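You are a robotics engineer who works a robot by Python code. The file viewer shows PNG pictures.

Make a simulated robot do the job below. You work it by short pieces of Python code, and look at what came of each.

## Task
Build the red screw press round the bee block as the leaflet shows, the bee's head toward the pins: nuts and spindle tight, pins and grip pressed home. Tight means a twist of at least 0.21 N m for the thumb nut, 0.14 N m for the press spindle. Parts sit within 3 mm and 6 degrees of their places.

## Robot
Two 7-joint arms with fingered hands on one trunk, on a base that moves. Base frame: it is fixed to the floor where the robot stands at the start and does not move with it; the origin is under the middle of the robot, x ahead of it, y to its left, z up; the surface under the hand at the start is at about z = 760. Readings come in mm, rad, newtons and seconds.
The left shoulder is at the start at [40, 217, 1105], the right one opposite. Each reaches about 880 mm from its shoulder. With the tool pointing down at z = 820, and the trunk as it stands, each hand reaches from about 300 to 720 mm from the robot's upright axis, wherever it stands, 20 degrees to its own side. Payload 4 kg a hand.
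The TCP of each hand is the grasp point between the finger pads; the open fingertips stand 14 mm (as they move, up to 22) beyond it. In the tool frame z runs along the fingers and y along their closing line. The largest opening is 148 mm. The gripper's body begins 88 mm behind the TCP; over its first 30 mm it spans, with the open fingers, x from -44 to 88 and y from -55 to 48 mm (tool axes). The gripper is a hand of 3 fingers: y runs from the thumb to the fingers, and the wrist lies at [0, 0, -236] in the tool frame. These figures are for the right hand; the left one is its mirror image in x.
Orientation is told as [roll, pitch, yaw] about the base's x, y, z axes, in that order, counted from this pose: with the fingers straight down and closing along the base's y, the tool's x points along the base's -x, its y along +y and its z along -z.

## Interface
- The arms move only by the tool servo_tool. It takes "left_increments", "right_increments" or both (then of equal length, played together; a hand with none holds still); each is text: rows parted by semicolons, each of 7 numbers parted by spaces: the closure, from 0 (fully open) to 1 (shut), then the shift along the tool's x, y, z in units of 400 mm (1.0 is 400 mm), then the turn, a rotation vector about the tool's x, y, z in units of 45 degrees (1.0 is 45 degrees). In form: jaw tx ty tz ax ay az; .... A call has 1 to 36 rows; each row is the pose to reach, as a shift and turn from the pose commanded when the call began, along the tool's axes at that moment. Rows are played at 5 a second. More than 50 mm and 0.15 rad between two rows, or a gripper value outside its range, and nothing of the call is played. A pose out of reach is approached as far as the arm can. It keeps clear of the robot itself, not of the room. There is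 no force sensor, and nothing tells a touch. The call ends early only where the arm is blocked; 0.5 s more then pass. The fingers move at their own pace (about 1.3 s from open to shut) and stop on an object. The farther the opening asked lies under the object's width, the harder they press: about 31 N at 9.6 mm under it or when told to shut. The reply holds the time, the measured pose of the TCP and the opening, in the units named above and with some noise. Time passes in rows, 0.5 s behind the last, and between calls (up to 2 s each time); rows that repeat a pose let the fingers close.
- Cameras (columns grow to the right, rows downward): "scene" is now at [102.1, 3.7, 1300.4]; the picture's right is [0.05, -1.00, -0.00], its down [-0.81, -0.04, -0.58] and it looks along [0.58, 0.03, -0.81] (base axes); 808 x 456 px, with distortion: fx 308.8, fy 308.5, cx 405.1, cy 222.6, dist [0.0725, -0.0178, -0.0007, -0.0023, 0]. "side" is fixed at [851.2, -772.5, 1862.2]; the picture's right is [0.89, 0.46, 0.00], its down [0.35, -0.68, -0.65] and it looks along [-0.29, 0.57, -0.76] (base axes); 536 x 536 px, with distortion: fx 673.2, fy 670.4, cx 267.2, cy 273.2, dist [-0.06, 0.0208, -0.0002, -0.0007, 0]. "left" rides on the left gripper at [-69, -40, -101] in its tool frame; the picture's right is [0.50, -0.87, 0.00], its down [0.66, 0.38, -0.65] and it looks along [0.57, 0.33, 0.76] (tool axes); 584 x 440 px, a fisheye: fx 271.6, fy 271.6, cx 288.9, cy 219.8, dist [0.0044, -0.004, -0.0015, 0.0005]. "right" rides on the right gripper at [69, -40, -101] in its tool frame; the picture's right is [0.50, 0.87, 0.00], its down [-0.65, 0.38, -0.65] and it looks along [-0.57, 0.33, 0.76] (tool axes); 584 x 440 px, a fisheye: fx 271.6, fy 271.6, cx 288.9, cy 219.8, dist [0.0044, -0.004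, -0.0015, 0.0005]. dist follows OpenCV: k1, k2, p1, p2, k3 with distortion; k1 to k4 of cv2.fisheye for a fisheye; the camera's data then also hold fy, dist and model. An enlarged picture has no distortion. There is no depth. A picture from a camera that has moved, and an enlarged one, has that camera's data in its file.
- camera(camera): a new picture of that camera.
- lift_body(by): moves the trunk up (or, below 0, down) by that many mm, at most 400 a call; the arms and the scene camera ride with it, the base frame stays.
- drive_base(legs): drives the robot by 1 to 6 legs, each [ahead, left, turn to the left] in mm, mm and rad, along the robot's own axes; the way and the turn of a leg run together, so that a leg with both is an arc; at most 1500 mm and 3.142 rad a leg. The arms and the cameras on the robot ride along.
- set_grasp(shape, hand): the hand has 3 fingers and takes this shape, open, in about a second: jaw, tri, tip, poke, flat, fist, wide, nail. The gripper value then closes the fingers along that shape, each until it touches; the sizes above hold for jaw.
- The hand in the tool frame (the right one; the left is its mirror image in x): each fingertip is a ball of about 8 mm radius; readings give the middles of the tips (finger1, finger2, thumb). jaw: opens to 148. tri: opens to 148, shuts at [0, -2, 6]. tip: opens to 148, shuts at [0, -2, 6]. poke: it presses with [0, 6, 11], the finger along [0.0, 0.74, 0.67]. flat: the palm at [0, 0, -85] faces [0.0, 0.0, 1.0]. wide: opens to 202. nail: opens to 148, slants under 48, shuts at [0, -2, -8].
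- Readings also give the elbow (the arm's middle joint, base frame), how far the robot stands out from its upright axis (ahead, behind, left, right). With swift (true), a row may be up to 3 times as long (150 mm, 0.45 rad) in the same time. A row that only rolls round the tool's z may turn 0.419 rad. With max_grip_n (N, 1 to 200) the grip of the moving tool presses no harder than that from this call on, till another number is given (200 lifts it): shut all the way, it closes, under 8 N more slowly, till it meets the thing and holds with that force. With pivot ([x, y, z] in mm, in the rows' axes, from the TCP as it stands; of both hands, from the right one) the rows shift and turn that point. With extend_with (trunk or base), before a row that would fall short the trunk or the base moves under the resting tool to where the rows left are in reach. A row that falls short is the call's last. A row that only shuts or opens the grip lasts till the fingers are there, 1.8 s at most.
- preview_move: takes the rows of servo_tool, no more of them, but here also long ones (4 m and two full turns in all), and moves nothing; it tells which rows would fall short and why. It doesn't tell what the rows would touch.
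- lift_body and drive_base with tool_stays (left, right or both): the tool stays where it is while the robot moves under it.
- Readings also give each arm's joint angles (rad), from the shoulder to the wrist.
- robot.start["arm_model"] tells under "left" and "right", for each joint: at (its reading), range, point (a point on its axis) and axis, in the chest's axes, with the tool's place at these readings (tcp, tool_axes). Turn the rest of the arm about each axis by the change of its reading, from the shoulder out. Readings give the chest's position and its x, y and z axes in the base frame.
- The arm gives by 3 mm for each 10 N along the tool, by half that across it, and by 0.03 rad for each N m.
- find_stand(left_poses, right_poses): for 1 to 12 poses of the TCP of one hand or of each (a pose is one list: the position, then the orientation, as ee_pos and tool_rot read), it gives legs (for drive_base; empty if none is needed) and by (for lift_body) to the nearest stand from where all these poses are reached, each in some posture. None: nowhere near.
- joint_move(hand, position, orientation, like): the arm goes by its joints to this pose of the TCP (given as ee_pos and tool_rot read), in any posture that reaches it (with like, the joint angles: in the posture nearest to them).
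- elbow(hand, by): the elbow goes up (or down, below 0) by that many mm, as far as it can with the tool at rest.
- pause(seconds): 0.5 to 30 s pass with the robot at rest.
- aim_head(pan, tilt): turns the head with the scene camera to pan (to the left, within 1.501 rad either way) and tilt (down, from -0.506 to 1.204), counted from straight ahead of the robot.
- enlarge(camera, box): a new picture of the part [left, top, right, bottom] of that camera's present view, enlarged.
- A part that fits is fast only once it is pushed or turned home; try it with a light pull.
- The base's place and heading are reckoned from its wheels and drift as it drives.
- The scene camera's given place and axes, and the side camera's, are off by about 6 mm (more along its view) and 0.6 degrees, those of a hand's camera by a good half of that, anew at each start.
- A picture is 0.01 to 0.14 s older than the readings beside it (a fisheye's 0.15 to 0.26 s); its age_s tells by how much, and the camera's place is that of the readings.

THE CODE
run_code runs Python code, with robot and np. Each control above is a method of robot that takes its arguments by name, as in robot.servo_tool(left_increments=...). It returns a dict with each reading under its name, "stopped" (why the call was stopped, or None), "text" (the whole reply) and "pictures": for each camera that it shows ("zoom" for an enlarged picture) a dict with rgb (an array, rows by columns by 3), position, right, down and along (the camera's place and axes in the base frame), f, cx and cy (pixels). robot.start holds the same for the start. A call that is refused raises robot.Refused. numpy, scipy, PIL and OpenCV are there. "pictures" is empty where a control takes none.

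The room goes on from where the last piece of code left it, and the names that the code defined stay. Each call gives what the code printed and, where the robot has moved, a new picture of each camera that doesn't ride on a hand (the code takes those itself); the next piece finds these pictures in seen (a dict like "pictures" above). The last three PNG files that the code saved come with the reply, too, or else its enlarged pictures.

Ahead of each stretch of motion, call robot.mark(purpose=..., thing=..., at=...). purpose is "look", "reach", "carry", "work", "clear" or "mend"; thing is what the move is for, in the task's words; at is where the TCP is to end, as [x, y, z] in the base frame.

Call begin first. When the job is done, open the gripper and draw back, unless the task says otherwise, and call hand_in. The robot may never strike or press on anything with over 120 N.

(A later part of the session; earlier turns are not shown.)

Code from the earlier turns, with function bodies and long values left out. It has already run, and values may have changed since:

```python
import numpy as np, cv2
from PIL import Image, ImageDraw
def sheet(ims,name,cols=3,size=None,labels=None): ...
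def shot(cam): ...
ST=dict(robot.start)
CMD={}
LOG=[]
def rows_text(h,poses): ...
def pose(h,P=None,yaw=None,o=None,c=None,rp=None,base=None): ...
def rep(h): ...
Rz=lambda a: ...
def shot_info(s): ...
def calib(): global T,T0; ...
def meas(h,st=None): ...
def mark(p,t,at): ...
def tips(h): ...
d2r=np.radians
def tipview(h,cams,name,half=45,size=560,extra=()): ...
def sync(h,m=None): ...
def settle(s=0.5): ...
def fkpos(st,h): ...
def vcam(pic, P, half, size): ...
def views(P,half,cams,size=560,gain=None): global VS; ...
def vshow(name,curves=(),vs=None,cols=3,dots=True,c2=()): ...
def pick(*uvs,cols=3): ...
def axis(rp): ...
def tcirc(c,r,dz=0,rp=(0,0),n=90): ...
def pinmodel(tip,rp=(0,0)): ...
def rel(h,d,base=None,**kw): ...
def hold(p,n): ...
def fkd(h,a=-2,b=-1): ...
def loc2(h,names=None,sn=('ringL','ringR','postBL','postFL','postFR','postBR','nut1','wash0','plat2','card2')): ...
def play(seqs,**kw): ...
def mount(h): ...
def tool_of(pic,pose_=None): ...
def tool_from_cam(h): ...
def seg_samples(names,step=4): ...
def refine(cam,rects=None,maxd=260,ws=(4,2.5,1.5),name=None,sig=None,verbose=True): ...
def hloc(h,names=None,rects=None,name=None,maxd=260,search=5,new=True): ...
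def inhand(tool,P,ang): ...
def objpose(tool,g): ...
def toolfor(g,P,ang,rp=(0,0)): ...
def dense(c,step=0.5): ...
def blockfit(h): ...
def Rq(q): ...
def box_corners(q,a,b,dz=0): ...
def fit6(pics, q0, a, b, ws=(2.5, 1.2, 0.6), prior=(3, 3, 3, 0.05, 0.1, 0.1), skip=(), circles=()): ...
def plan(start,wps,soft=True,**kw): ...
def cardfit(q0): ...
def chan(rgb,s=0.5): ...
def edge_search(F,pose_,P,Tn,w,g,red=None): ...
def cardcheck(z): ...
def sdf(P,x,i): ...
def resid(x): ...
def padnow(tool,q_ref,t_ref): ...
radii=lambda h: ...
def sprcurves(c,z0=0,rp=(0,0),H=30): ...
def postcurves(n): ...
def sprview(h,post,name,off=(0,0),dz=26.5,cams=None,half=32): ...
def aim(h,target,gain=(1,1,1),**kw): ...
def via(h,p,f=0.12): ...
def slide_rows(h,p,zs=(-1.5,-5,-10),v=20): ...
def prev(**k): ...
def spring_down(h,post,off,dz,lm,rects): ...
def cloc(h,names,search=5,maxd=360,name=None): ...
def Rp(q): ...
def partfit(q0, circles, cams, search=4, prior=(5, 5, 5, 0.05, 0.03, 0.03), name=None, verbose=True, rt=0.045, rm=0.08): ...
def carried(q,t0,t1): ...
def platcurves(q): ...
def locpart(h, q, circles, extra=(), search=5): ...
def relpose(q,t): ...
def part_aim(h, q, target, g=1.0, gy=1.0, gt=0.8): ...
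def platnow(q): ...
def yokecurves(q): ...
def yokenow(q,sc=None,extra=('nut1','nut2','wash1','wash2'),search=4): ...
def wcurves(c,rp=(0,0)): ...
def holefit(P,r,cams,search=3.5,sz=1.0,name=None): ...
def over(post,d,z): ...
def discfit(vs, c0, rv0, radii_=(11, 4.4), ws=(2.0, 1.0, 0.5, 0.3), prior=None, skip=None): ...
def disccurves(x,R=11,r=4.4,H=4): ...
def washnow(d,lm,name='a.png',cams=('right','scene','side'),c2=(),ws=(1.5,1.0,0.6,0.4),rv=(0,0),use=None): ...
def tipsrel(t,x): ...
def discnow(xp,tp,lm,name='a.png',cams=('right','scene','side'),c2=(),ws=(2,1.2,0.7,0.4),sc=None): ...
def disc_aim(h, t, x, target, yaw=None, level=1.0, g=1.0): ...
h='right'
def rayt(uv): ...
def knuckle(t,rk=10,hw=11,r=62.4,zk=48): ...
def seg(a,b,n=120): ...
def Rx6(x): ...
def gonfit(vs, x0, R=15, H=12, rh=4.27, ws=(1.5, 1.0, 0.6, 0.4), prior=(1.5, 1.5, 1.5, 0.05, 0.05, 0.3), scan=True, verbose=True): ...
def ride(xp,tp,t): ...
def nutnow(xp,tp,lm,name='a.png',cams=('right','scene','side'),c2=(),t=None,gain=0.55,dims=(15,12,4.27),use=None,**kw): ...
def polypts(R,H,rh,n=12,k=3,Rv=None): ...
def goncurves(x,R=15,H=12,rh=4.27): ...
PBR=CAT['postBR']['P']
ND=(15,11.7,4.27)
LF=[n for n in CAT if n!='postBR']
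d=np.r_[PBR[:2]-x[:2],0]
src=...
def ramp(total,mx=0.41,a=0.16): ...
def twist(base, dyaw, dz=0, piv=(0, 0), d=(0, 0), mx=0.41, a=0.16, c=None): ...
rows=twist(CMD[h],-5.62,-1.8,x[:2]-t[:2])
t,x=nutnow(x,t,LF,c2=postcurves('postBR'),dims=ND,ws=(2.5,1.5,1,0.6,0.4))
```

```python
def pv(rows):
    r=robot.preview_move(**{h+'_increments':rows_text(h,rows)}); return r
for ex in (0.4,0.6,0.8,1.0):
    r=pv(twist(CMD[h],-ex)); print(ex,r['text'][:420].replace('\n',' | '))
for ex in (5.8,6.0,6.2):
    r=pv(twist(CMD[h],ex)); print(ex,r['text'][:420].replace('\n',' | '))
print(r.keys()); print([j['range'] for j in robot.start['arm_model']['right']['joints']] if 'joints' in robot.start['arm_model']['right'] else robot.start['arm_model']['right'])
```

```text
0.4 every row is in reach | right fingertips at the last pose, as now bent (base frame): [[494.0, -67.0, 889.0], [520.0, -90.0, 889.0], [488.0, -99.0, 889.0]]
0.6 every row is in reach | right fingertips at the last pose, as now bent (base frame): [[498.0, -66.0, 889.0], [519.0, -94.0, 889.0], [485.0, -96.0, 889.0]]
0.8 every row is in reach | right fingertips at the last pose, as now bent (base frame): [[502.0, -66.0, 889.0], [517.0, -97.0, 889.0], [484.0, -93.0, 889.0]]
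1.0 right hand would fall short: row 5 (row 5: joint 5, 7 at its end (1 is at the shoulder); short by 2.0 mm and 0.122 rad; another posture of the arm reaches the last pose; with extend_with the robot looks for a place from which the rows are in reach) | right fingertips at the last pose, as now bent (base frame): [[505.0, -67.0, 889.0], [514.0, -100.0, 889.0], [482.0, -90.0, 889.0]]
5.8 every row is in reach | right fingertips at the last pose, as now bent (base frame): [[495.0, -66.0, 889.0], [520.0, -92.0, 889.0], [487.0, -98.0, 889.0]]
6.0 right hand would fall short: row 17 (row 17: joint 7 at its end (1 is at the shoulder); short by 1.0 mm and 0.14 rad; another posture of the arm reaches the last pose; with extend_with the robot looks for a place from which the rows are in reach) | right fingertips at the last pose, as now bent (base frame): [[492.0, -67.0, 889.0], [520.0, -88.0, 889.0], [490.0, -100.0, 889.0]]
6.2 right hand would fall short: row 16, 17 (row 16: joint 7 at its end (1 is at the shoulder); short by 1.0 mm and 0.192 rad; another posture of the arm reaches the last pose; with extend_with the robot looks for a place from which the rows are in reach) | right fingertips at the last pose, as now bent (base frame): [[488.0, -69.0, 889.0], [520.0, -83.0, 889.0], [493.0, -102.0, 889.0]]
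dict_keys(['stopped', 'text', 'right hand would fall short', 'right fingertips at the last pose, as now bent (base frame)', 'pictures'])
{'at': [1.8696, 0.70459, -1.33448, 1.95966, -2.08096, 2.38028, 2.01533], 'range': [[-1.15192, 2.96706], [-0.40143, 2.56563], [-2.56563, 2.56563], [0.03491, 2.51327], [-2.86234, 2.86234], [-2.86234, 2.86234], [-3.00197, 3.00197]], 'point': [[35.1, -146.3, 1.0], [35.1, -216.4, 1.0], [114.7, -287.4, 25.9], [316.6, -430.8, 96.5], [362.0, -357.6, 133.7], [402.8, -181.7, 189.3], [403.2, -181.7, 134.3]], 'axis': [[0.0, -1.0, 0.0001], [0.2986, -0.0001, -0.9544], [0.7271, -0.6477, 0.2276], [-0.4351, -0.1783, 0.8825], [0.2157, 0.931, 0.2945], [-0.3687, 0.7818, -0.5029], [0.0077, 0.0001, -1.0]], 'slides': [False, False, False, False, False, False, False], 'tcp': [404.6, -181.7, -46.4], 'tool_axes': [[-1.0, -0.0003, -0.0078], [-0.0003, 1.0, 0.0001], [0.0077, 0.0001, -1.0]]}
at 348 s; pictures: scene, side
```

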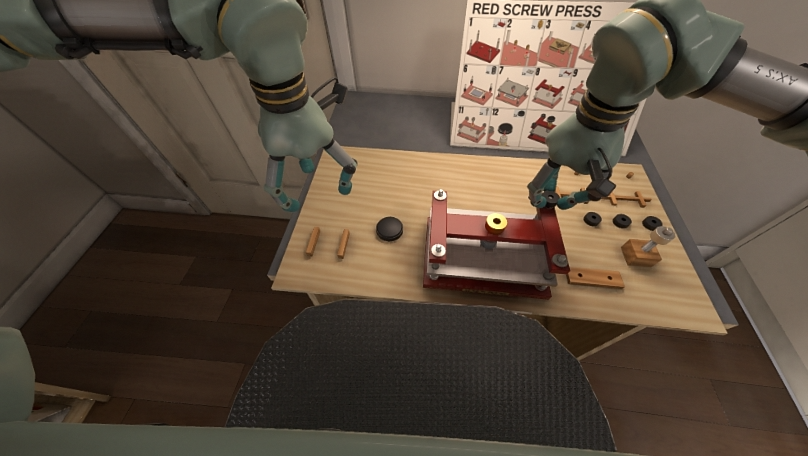

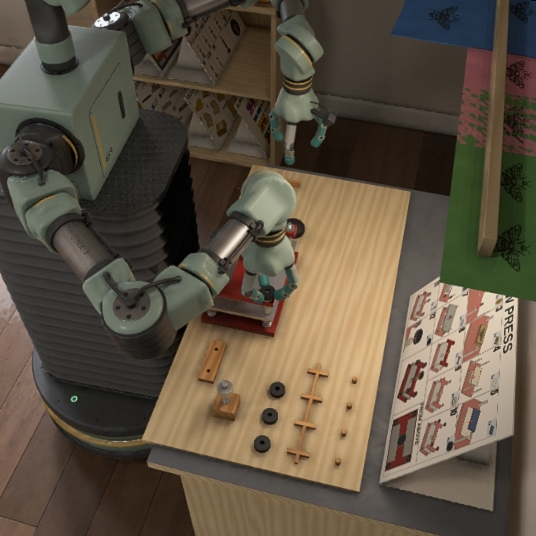

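```python
def cycle(phi0,dyaw,pitch=1.25,d=(0,0),dz0=0,o=39,grip=12,feed=None,mx=0.41):
    po=pose(h,o=o); back=twist(po,phi0-po[5],dz0,d=d,a=0.2)
    play({h:[po]+back})
    pc=pose(h,c=1); rows=[pc]+twist(pc,dyaw,pitch*dyaw/2/np.pi if feed is None else feed,mx=mx)
    play({h:rows},max_grip_n=grip); rep(h); print(radii(h))
mark('work','thumb nut',CMD[h]+[0,0,-3,0,0,0,0])
cycle(d2r(266),-5.0,d=(-0.3,0.6))
t,x=nutnow(x,t,LF,c2=postcurves('postBR'),dims=ND,ws=(2.5,1.5,1,0.6,0.4))
```

```text
right t356.0 uvz [ 56.32 -90.91 122.17] err [ 0.93 -0.13 -0.71] [ 0.002   0.001  -0.0027] open 25.5 q [1.527, 0.799, -1.396, 1.965, -2.274, 2.119, 2.414] chest z 1097.3
[17.1, 20.9, 19.5]
right circles ['hold1', 'hold2', 'brass'] tool [ 56.341 -90.963 121.963   0.001  -0.002  -0.323] tool-cmd [ 0.951 -0.191 -0.921  0.001 -0.002  0.034]
expected [ 55.93 -90.21 120.44] [ 0.6 -1.  14.6]
gon [ 57.01 -91.94 121.85] tilt [ 0.5 -0.7] turn 26.2 sd [0.05 0.04 0.06] [0.4 0.3 1.2] n 213 277
in hand [ 0.66 -0.97 -0.12] tips in the disc frame r [18.2 20.5 18.9] [ 129.   19. -113.] above top [-5.  -5.6 -5.5]
at 356 s; pictures: scene, side, a.png
```

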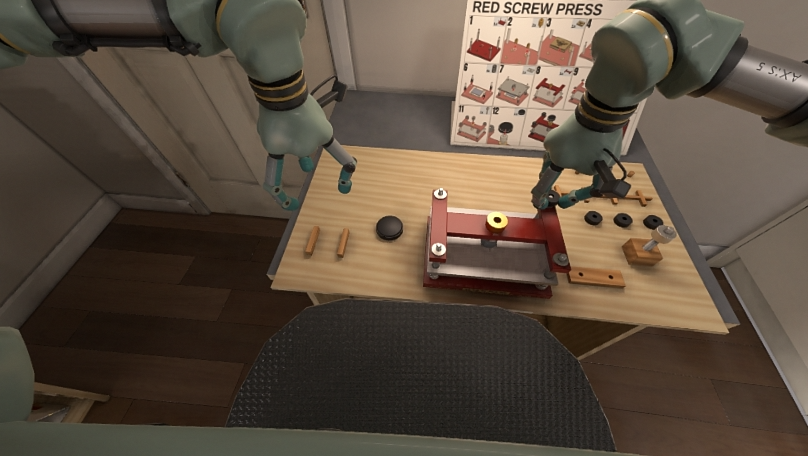

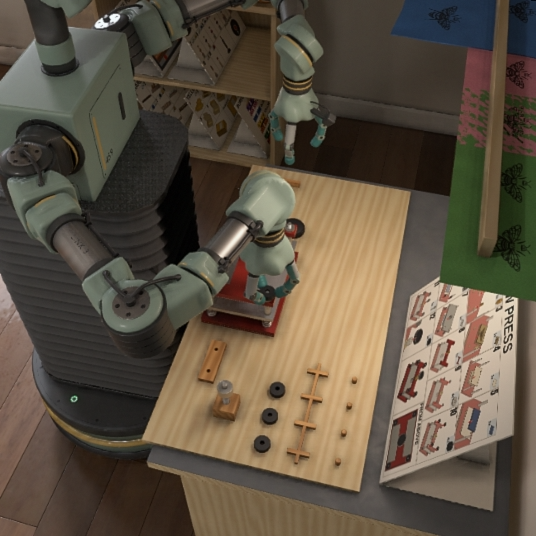

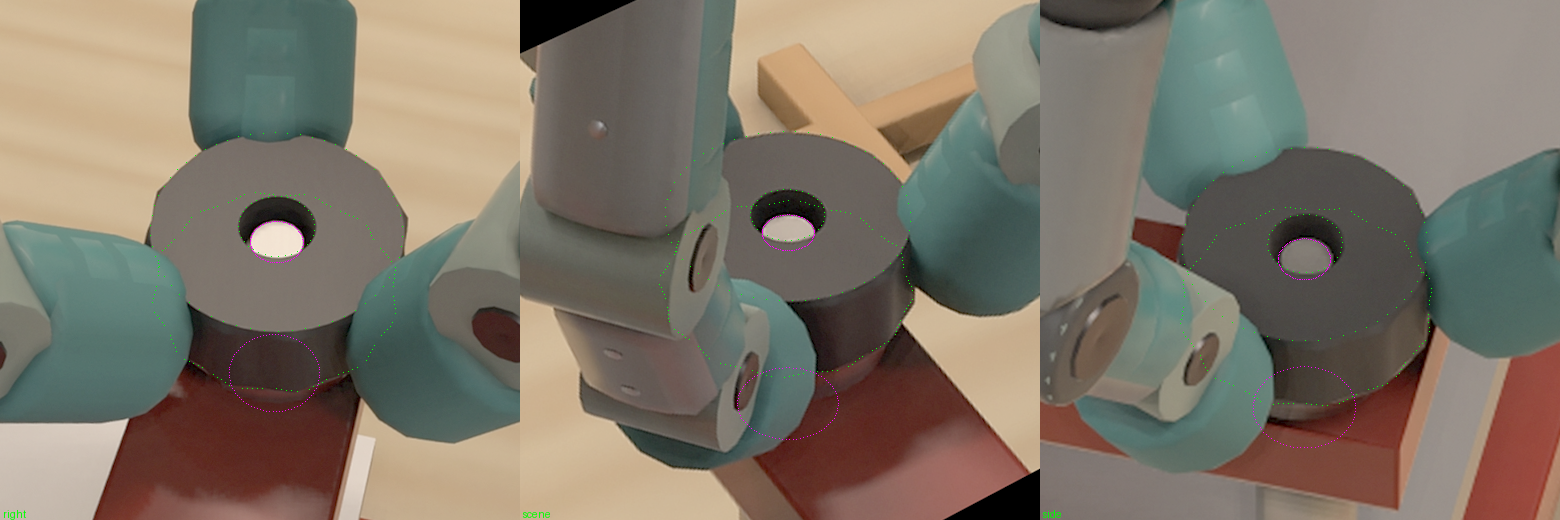

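```python
mark('work','thumb nut',CMD[h]+[0,0,-2,0,0,0,0])
cycle(d2r(270),-5.2,d=(0.3,-0.5),dz0=0.8)
cycle(d2r(270),-5.2)
t,x=nutnow(np.r_[PBR[:2],119.8,0,0,0],None,LF,c2=postcurves('postBR'),dims=ND,ws=(1.5,1,0.6,0.4))
```

```text
right t364.4 uvz [ 57.85 -90.54 122.67] err [2.15 0.73 0.02] [-0.001  -0.003  -0.0025] open 24.2 q [1.518, 0.796, -1.389, 1.963, -2.29, 2.129, 2.536] chest z 1099.0
[18.9, 20.9, 20.6]
right t373.5 uvz [ 59.01 -92.15 122.17] err [ 3.32 -0.88  0.56] [-0.003   0.002  -0.0015] open 23.9 q [1.52, 0.796, -1.389, 1.957, -2.285, 2.131, 2.531] chest z 1096.3
[19.2, 19.4, 19.3]
right circles ['nut2', 'nut3', 'nut4', 'hold1', 'hold2', 'brass'] tool [ 58.232 -91.689 121.104  -0.001   0.001  -0.477] tool-cmd [ 2.542 -0.417 -0.512 -0.001  0.001  0.011]
expected [ 56.98 -91.99 119.8 ] [0. 0. 0.]
gon [ 56.99 -91.91 119.81] tilt [ 0.4 -0.8] turn 13.9 sd [0.05 0.04 0.06] [0.4 0.3 1.1] n 195 258
in hand [-1.24 -0.22 -1.3 ] tips in the disc frame r [18.7 20.6 18.6] [ 119.    4. -114.] above top [-5.3 -3.7 -4. ]
at 373 s; pictures: scene, side, a.png
```

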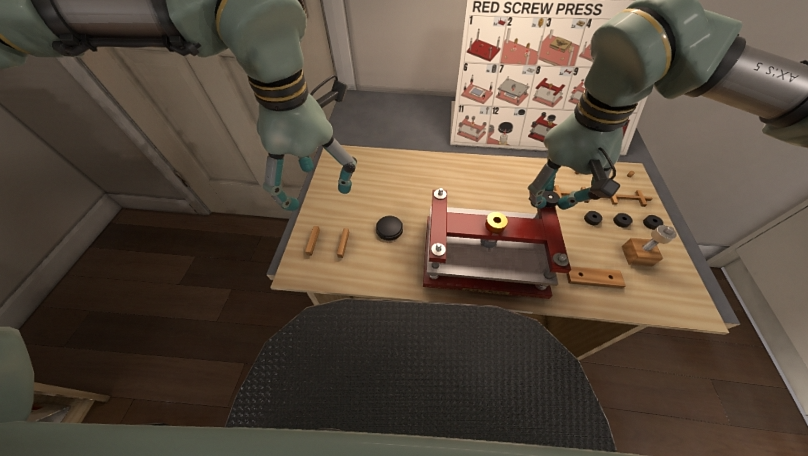

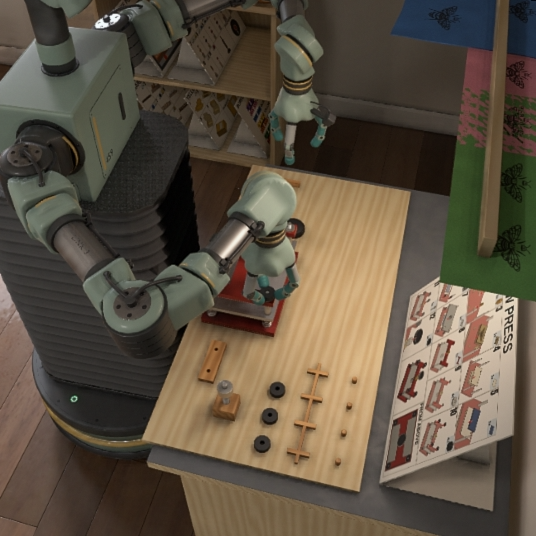

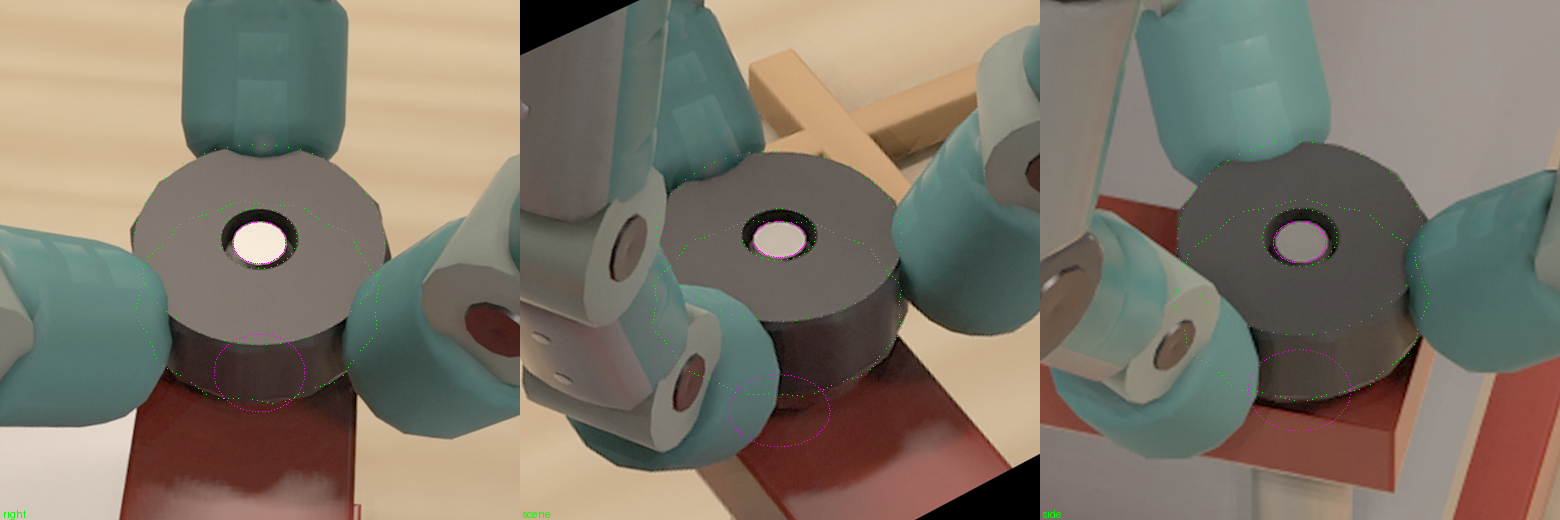

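```python
print(ST['clock'], LOG[-1]['clock'], CMD[h].round(3), radii(h))
t,x=nutnow(np.r_[PBR[:2],119.8,0,0,0],None,LF,c2=postcurves('postBR'),dims=ND,ws=(1.5,1,0.6,0.4))
```

```text
373.5 373.5 [ 55.691 -91.272 121.615   0.      0.     -0.488   1.   ] [19.2, 19.4, 19.3]
right circles ['nut2', 'nut3', 'nut4', 'hold1', 'hold2', 'brass'] tool [ 58.231 -91.692 121.108  -0.001   0.001  -0.477] tool-cmd [ 2.54  -0.42  -0.507 -0.001  0.001  0.011]
expected [ 56.98 -91.99 119.8 ] [0. 0. 0.]
gon [ 56.99 -91.93 119.79] tilt [ 0.1 -0.6] turn 10.5 sd [0.05 0.04 0.06] [0.4 0.3 1.1] n 191 265
in hand [-1.24 -0.24 -1.32] tips in the disc frame r [18.8 20.6 18.6] [ 119.    4. -114.] above top [-5.2 -3.6 -4.1]
at 373 s; pictures: a.png
```

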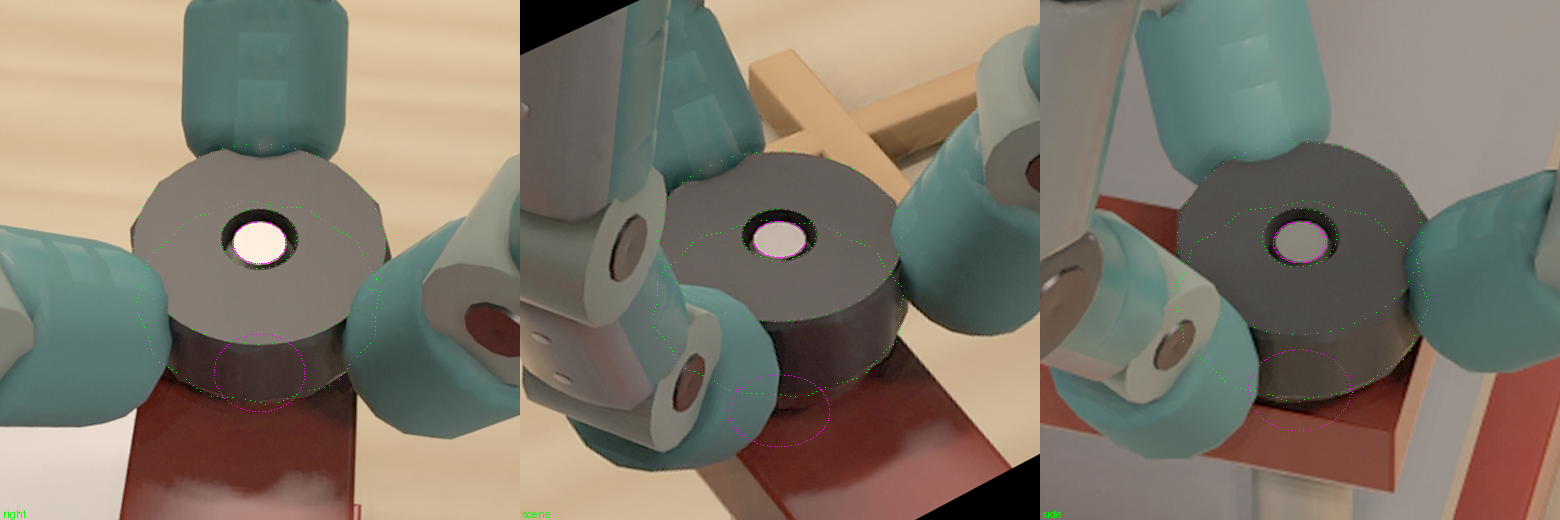

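```python
mark('work','thumb nut',CMD[h]+[0,0,-1,0,0,0,0])
cycle(d2r(284),-4.1,d=(-0.4,-0.1),dz0=0.0)
def yawlag(): return round(float(meas(h)[5]-CMD[h][5]),4)
def handcrop(P,half=20,size=400):
    F=shot(h); return views(P,half,[h],size=size,gain=0.45)[0]
t,x=nutnow(np.r_[PBR[:2],119.0,0,0,0],None,LF,c2=postcurves('postBR'),dims=ND,ws=(1.5,1,0.6,0.4))
print('lag',yawlag()); TR=[(np.degrees(CMD[h][5]),yawlag(),np.degrees(x[5]),x[2],VS[0])]
```

```text
right t382.0 uvz [ 57.06 -91.69 120.57] err [ 1.77 -0.32 -0.22] [ 0.      0.005  -0.0018] open 25.2 q [1.66, 0.806, -1.595, 1.963, -2.129, 1.932, 1.292] chest z 1098.3
[19.4, 20.5, 18.4]
right circles ['postBL', 'postFR', 'hold1', 'brass'] tool [ 56.771 -91.579 120.117   0.003  -0.001   0.873] tool-cmd [ 1.481 -0.207 -0.682  0.003 -0.001  0.016]
expected [ 56.98 -91.99 119.  ] [0. 0. 0.]
gon [ 57.01 -91.93 118.94] tilt [ 0.1 -0.3] turn 8.7 sd [0.04 0.04 0.05] [0.4 0.4 1.2] n 197 265
in hand [ 0.24 -0.35 -1.18] tips in the disc frame r [19.5 20.8 18. ] [-161.   80.  -37.] above top [-4.6 -4.7 -3.6]
lag -0.0018
at 382 s; pictures: scene, side, a.png
```

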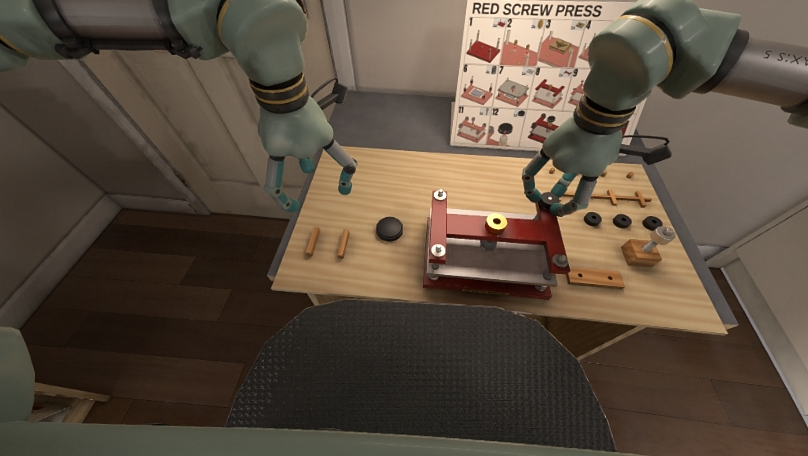

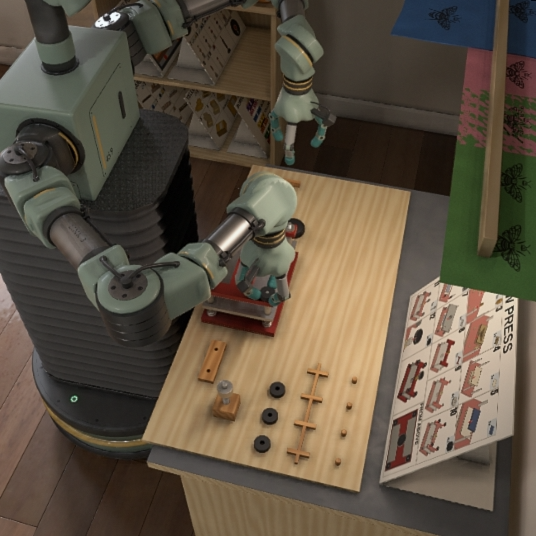

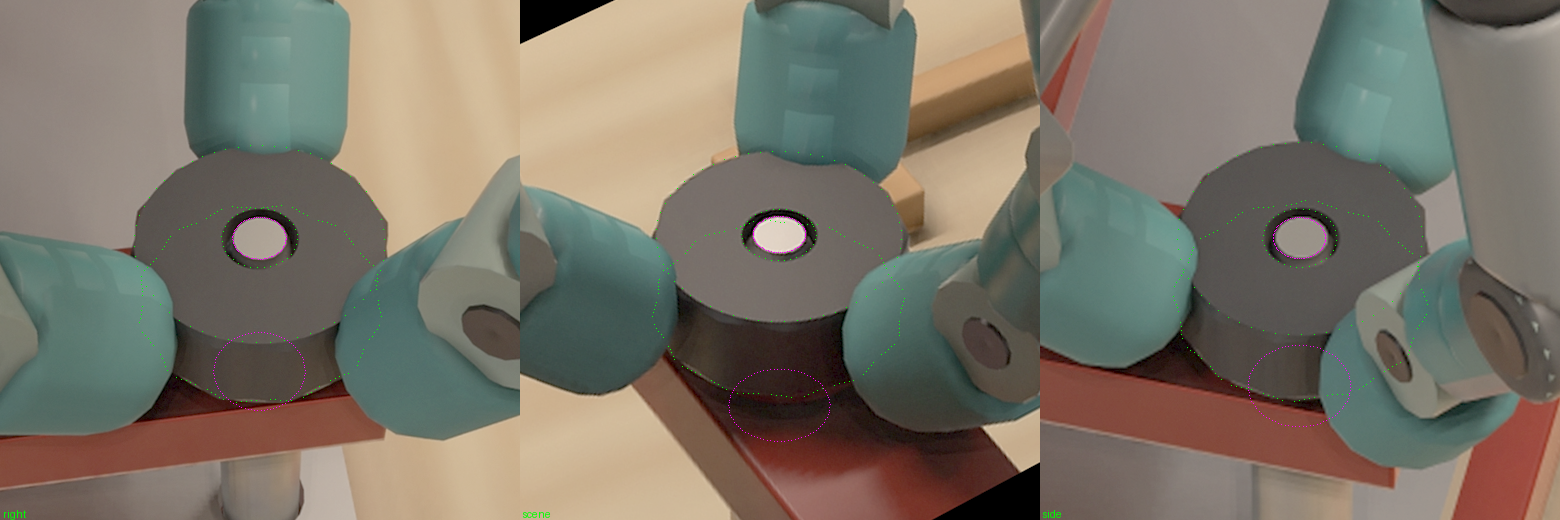

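```python
def step(dy,grip=None):
    global t,x
    rows=twist(CMD[h],dy,0,mx=0.15,a=0.1); play({h:rows},**({'max_grip_n':grip} if grip else {}))
    print('--- phi %.1f lag'%np.degrees(CMD[h][5]),yawlag(),'q7',ST[h+'_joint angles'][6],radii(h))
    t,x=nutnow(np.r_[x[:3],0,0,x[5]],None,LF,dims=ND,ws=(1,0.6,0.4),name='c.png'); TR.append((np.degrees(CMD[h][5]),yawlag(),np.degrees(x[5]),x[2],VS[0]))
mark('work','thumb nut',CMD[h])
step(-0.35); step(-0.35)
for k in TR: print(np.round(k[:4],3))
sheet([Image.fromarray(k[4].rgb) for k in TR],'a.png',3,None,['%.0f'%k[0] for k in TR])
```

```text
--- phi 29.0 lag 0.0022 q7 1.613 [19.4, 20.5, 18.4]
right circles ['postBL', 'postFL', 'postFR', 'nut2'] tool [ 57.075 -91.525 119.881   0.003   0.002   0.536] tool-cmd [ 1.784 -0.153 -0.919  0.003  0.002  0.029]
expected [ 57.01 -91.93 118.94] [0.  0.  8.7]
gon [ 57.03 -91.96 118.84] tilt [ 0.  -0.5] turn 12.9 sd [0.05 0.04 0.05] [0.4 0.3 1.1] n 207 252
in hand [-0.05 -0.44 -1.04] tips in the disc frame r [19.4 20.9 18.1] [-180.   60.  -56.] above top [-4.6 -5.  -3.8]
--- phi 9.0 lag -0.0018 q7 1.948 [19.3, 20.5, 18.4]
right circles ['postFR', 'nut2', 'nut3', 'nut4', 'brass'] tool [ 57.124 -91.472 119.77    0.002  -0.001   0.168] tool-cmd [ 1.833 -0.1   -1.029  0.002 -0.001  0.012]
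expected [ 57.03 -91.96 118.84] [ 0.   0.  12.9]
gon [ 57.16 -91.93 118.63] tilt [ 0.5 -0.7] turn 23.0 sd [0.05 0.04 0.06] [0.4 0.3 1. ] n 156 196
in hand [ 0.03 -0.46 -1.14] tips in the disc frame r [19.5 20.7 18. ] [161.  39. -77.] above top [-4.  -5.  -3.5]
[ 49.087  -0.002   8.71  118.942]
[ 29.034   0.002  12.926 118.838]
[  8.98   -0.002  23.001 118.629]
at 385 s; pictures: scene, side, c.png, a.png
```

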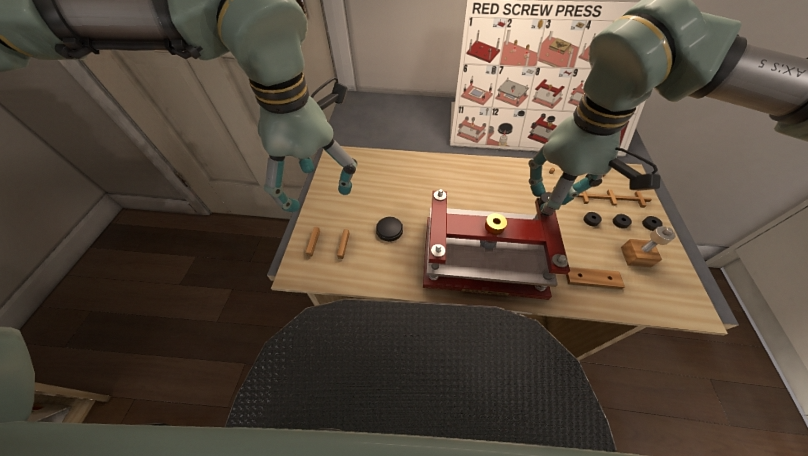

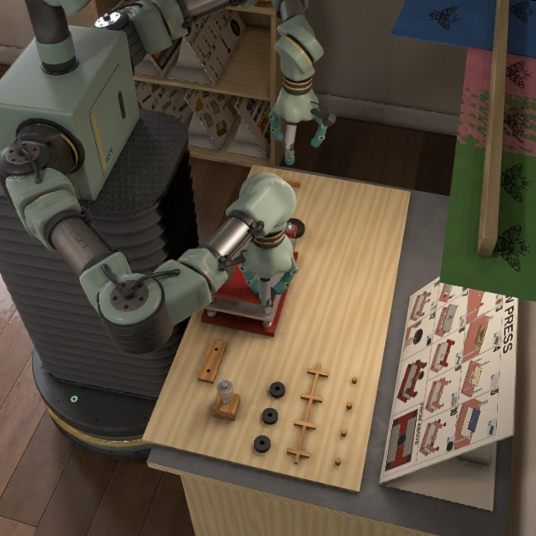

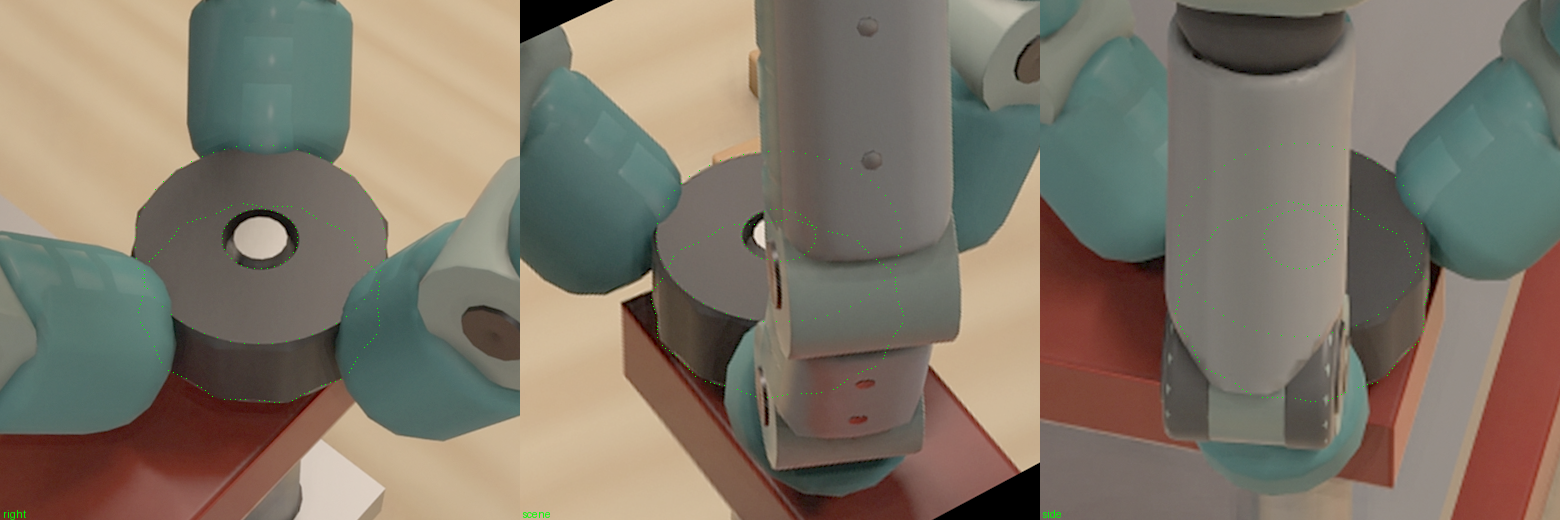

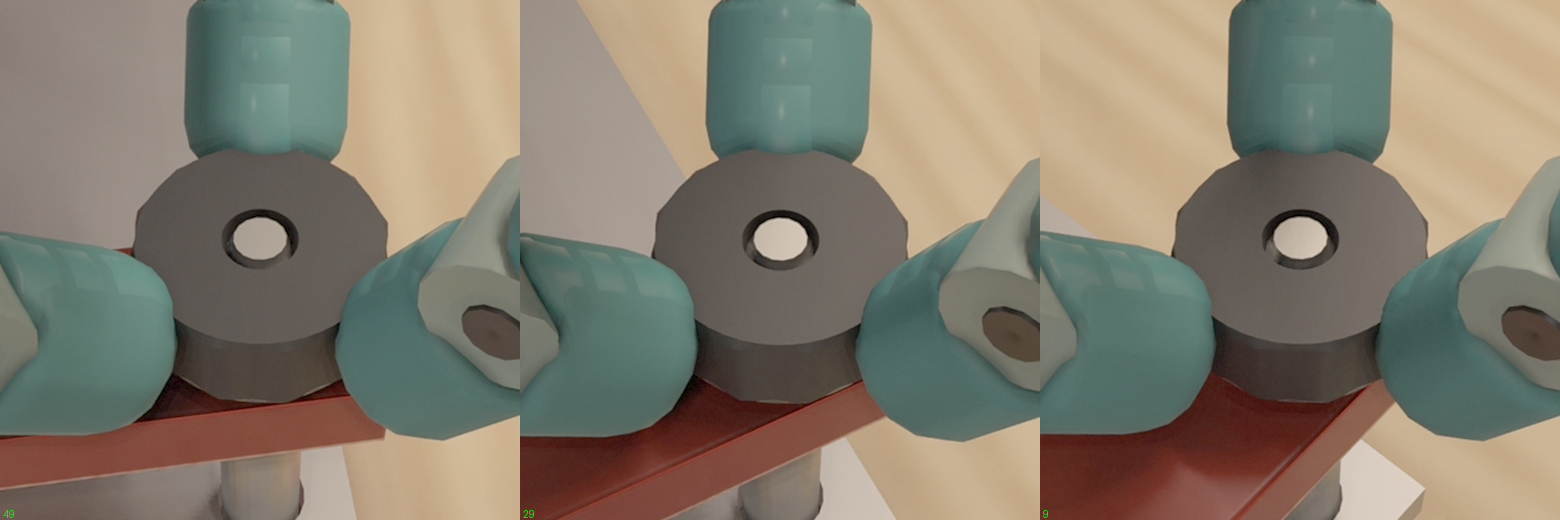

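```python
mark('work','thumb nut',CMD[h])
step(-0.7)
for k in TR: print(np.round(k[:4],3))
sheet([Image.fromarray(k[4].rgb) for k in TR[-3:]],'a.png',3,None,['%.0f'%k[0] for k in TR[-3:]])
```

```text
--- phi -31.1 lag 0.0072 q7 2.576 [19.5, 20.5, 18.4]
right circles ['nut2', 'nut3', 'nut4', 'hold1', 'hold2', 'brass'] tool [ 57.775 -91.781 119.622   0.001   0.004  -0.512] tool-cmd [ 2.485 -0.409 -1.178  0.001  0.004  0.031]
expected [ 57.16 -91.93 118.63] [ 0.  0. 23.]
gon [ 56.97 -91.93 118.8 ] tilt [ 0.1 -0.7] turn 20.8 sd [0.05 0.04 0.06] [0.4 0.3 1. ] n 190 262
in hand [-0.81 -0.14 -0.83] tips in the disc frame r [19.3 21.3 18. ] [ 124.    3. -115.] above top [-5.4 -4.9 -3.8]
[ 49.087  -0.002   8.71  118.942]
[ 29.034   0.002  12.926 118.838]
[  8.98   -0.002  23.001 118.629]
[-31.127   0.007  20.758 118.796]
at 386 s; pictures: scene, side, c.png, a.png
```

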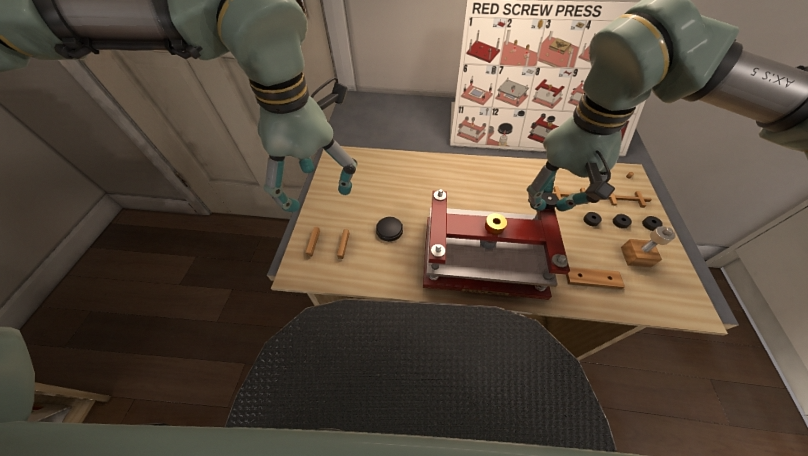

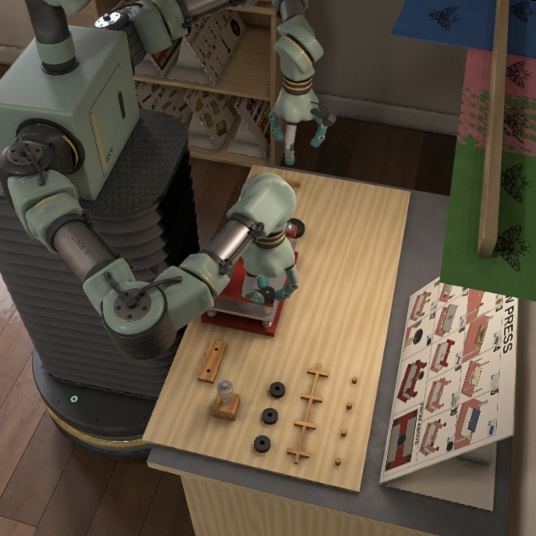

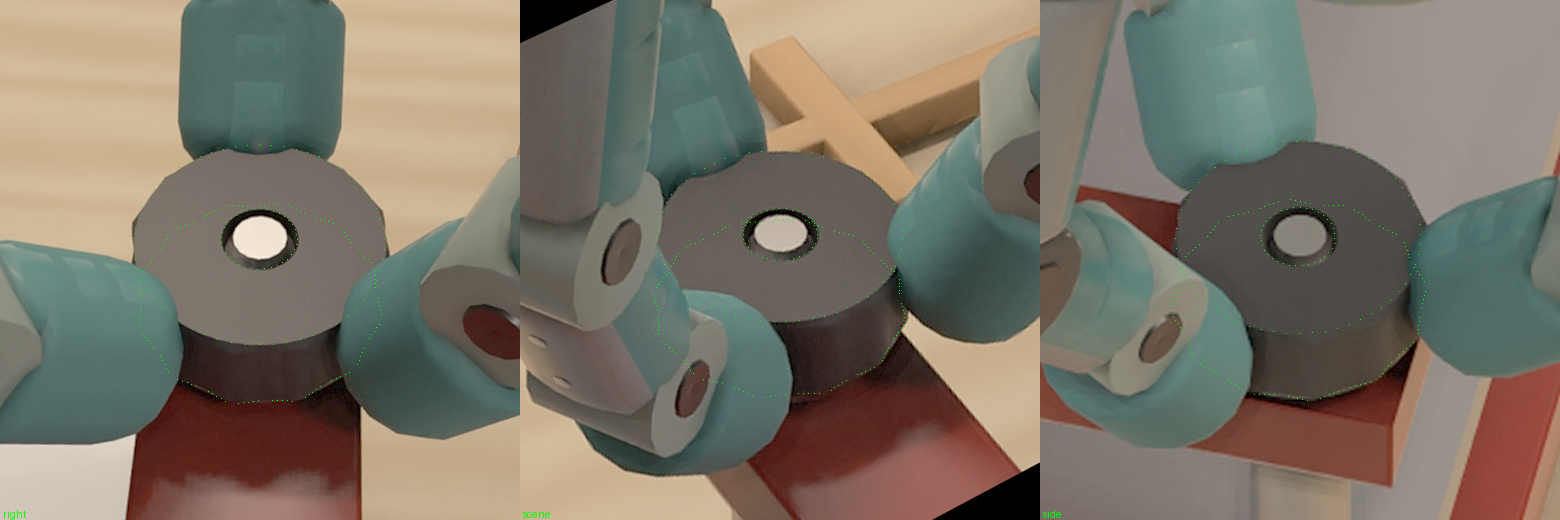

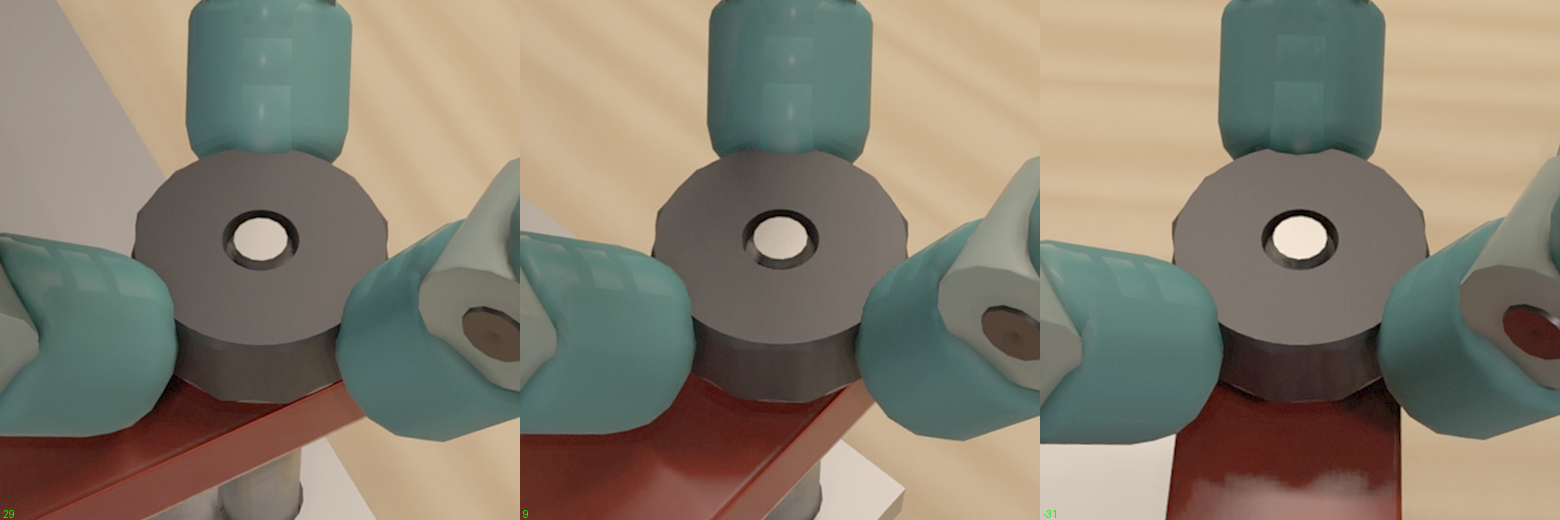

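```python
mark('work','thumb nut',CMD[h])
prev(right=twist(CMD[h],-0.45,0,mx=0.15,a=0.1))
step(-0.45,grip=24); print(ST[h+'_joint angles'])
settle(0.5); print('lag at rest',yawlag(),ST[h+'_joint angles'],radii(h))
t,x=nutnow(np.r_[x[:3],0,0,x[5]],None,LF,dims=ND,ws=(1,0.6,0.4),name='c.png',c2=postcurves('postBR')); TR.append((np.degrees(CMD[h][5]),yawlag(),np.degrees(x[5]),x[2],VS[0]))
for k in TR: print(np.round(k[:4],3))
sheet([Image.fromarray(k[4].rgb) for k in TR[-3:]],'a.png',3,None,['%.0f'%k[0] for k in TR[-3:]])
```

```text
rows {'right': 4} ok
--- phi -56.9 lag 0.0052 q7 2.995 [19.3, 19.4, 17.5]
right circles ['hold1', 'hold2', 'brass'] tool [ 57.186 -93.036 118.932  -0.005   0.001  -0.981] tool-cmd [ 1.896 -1.664 -1.868 -0.005  0.001  0.012]
expected [ 56.97 -91.93 118.8 ] [ 0.   0.  20.8]
gon [ 56.99 -91.79 118.57] tilt [ 0.3 -0.2] turn 1.2 sd [0.05 0.04 0.06] [0.5 0.4 1.1] n 164 248
in hand [-0.19  1.24 -0.36] tips in the disc frame r [18.1 20.  18.1] [ 103.  -25. -142.] above top [-4.9 -4.5 -4. ]
[1.47, 0.794, -1.335, 1.962, -2.34, 2.182, 2.995]
lag at rest 0.0092 [1.47, 0.794, -1.335, 1.962, -2.339, 2.18, 2.993] [19.3, 19.4, 17.5]
right circles ['hold1', 'hold2', 'brass'] tool [ 57.154 -93.119 119.075  -0.006  -0.     -0.983] tool-cmd [ 1.864 -1.747 -1.725 -0.006 -0.     0.01 ]
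expected [ 56.99 -91.79 118.57] [0.  0.  1.2]
gon [ 56.92 -91.89 118.7 ] tilt [-0.2 -0.5] turn 3.3 sd [0.06 0.04 0.06] [0.4 0.4 1.2] n 185 245
in hand [-0.23  1.23 -0.38] tips in the disc frame r [18.1 20.  18.1] [ 102.  -24. -142.] above top [-4.8 -4.7 -4. ]
[ 49.087  -0.002   8.71  118.942]
[ 29.034   0.002  12.926 118.838]
[  8.98   -0.002  23.001 118.629]
[-31.127   0.007  20.758 118.796]
[-56.91    0.005   1.203 118.57 ]
[-56.91    0.009   3.317 118.697]
at 388 s; pictures: scene, side, c.png, a.png
```

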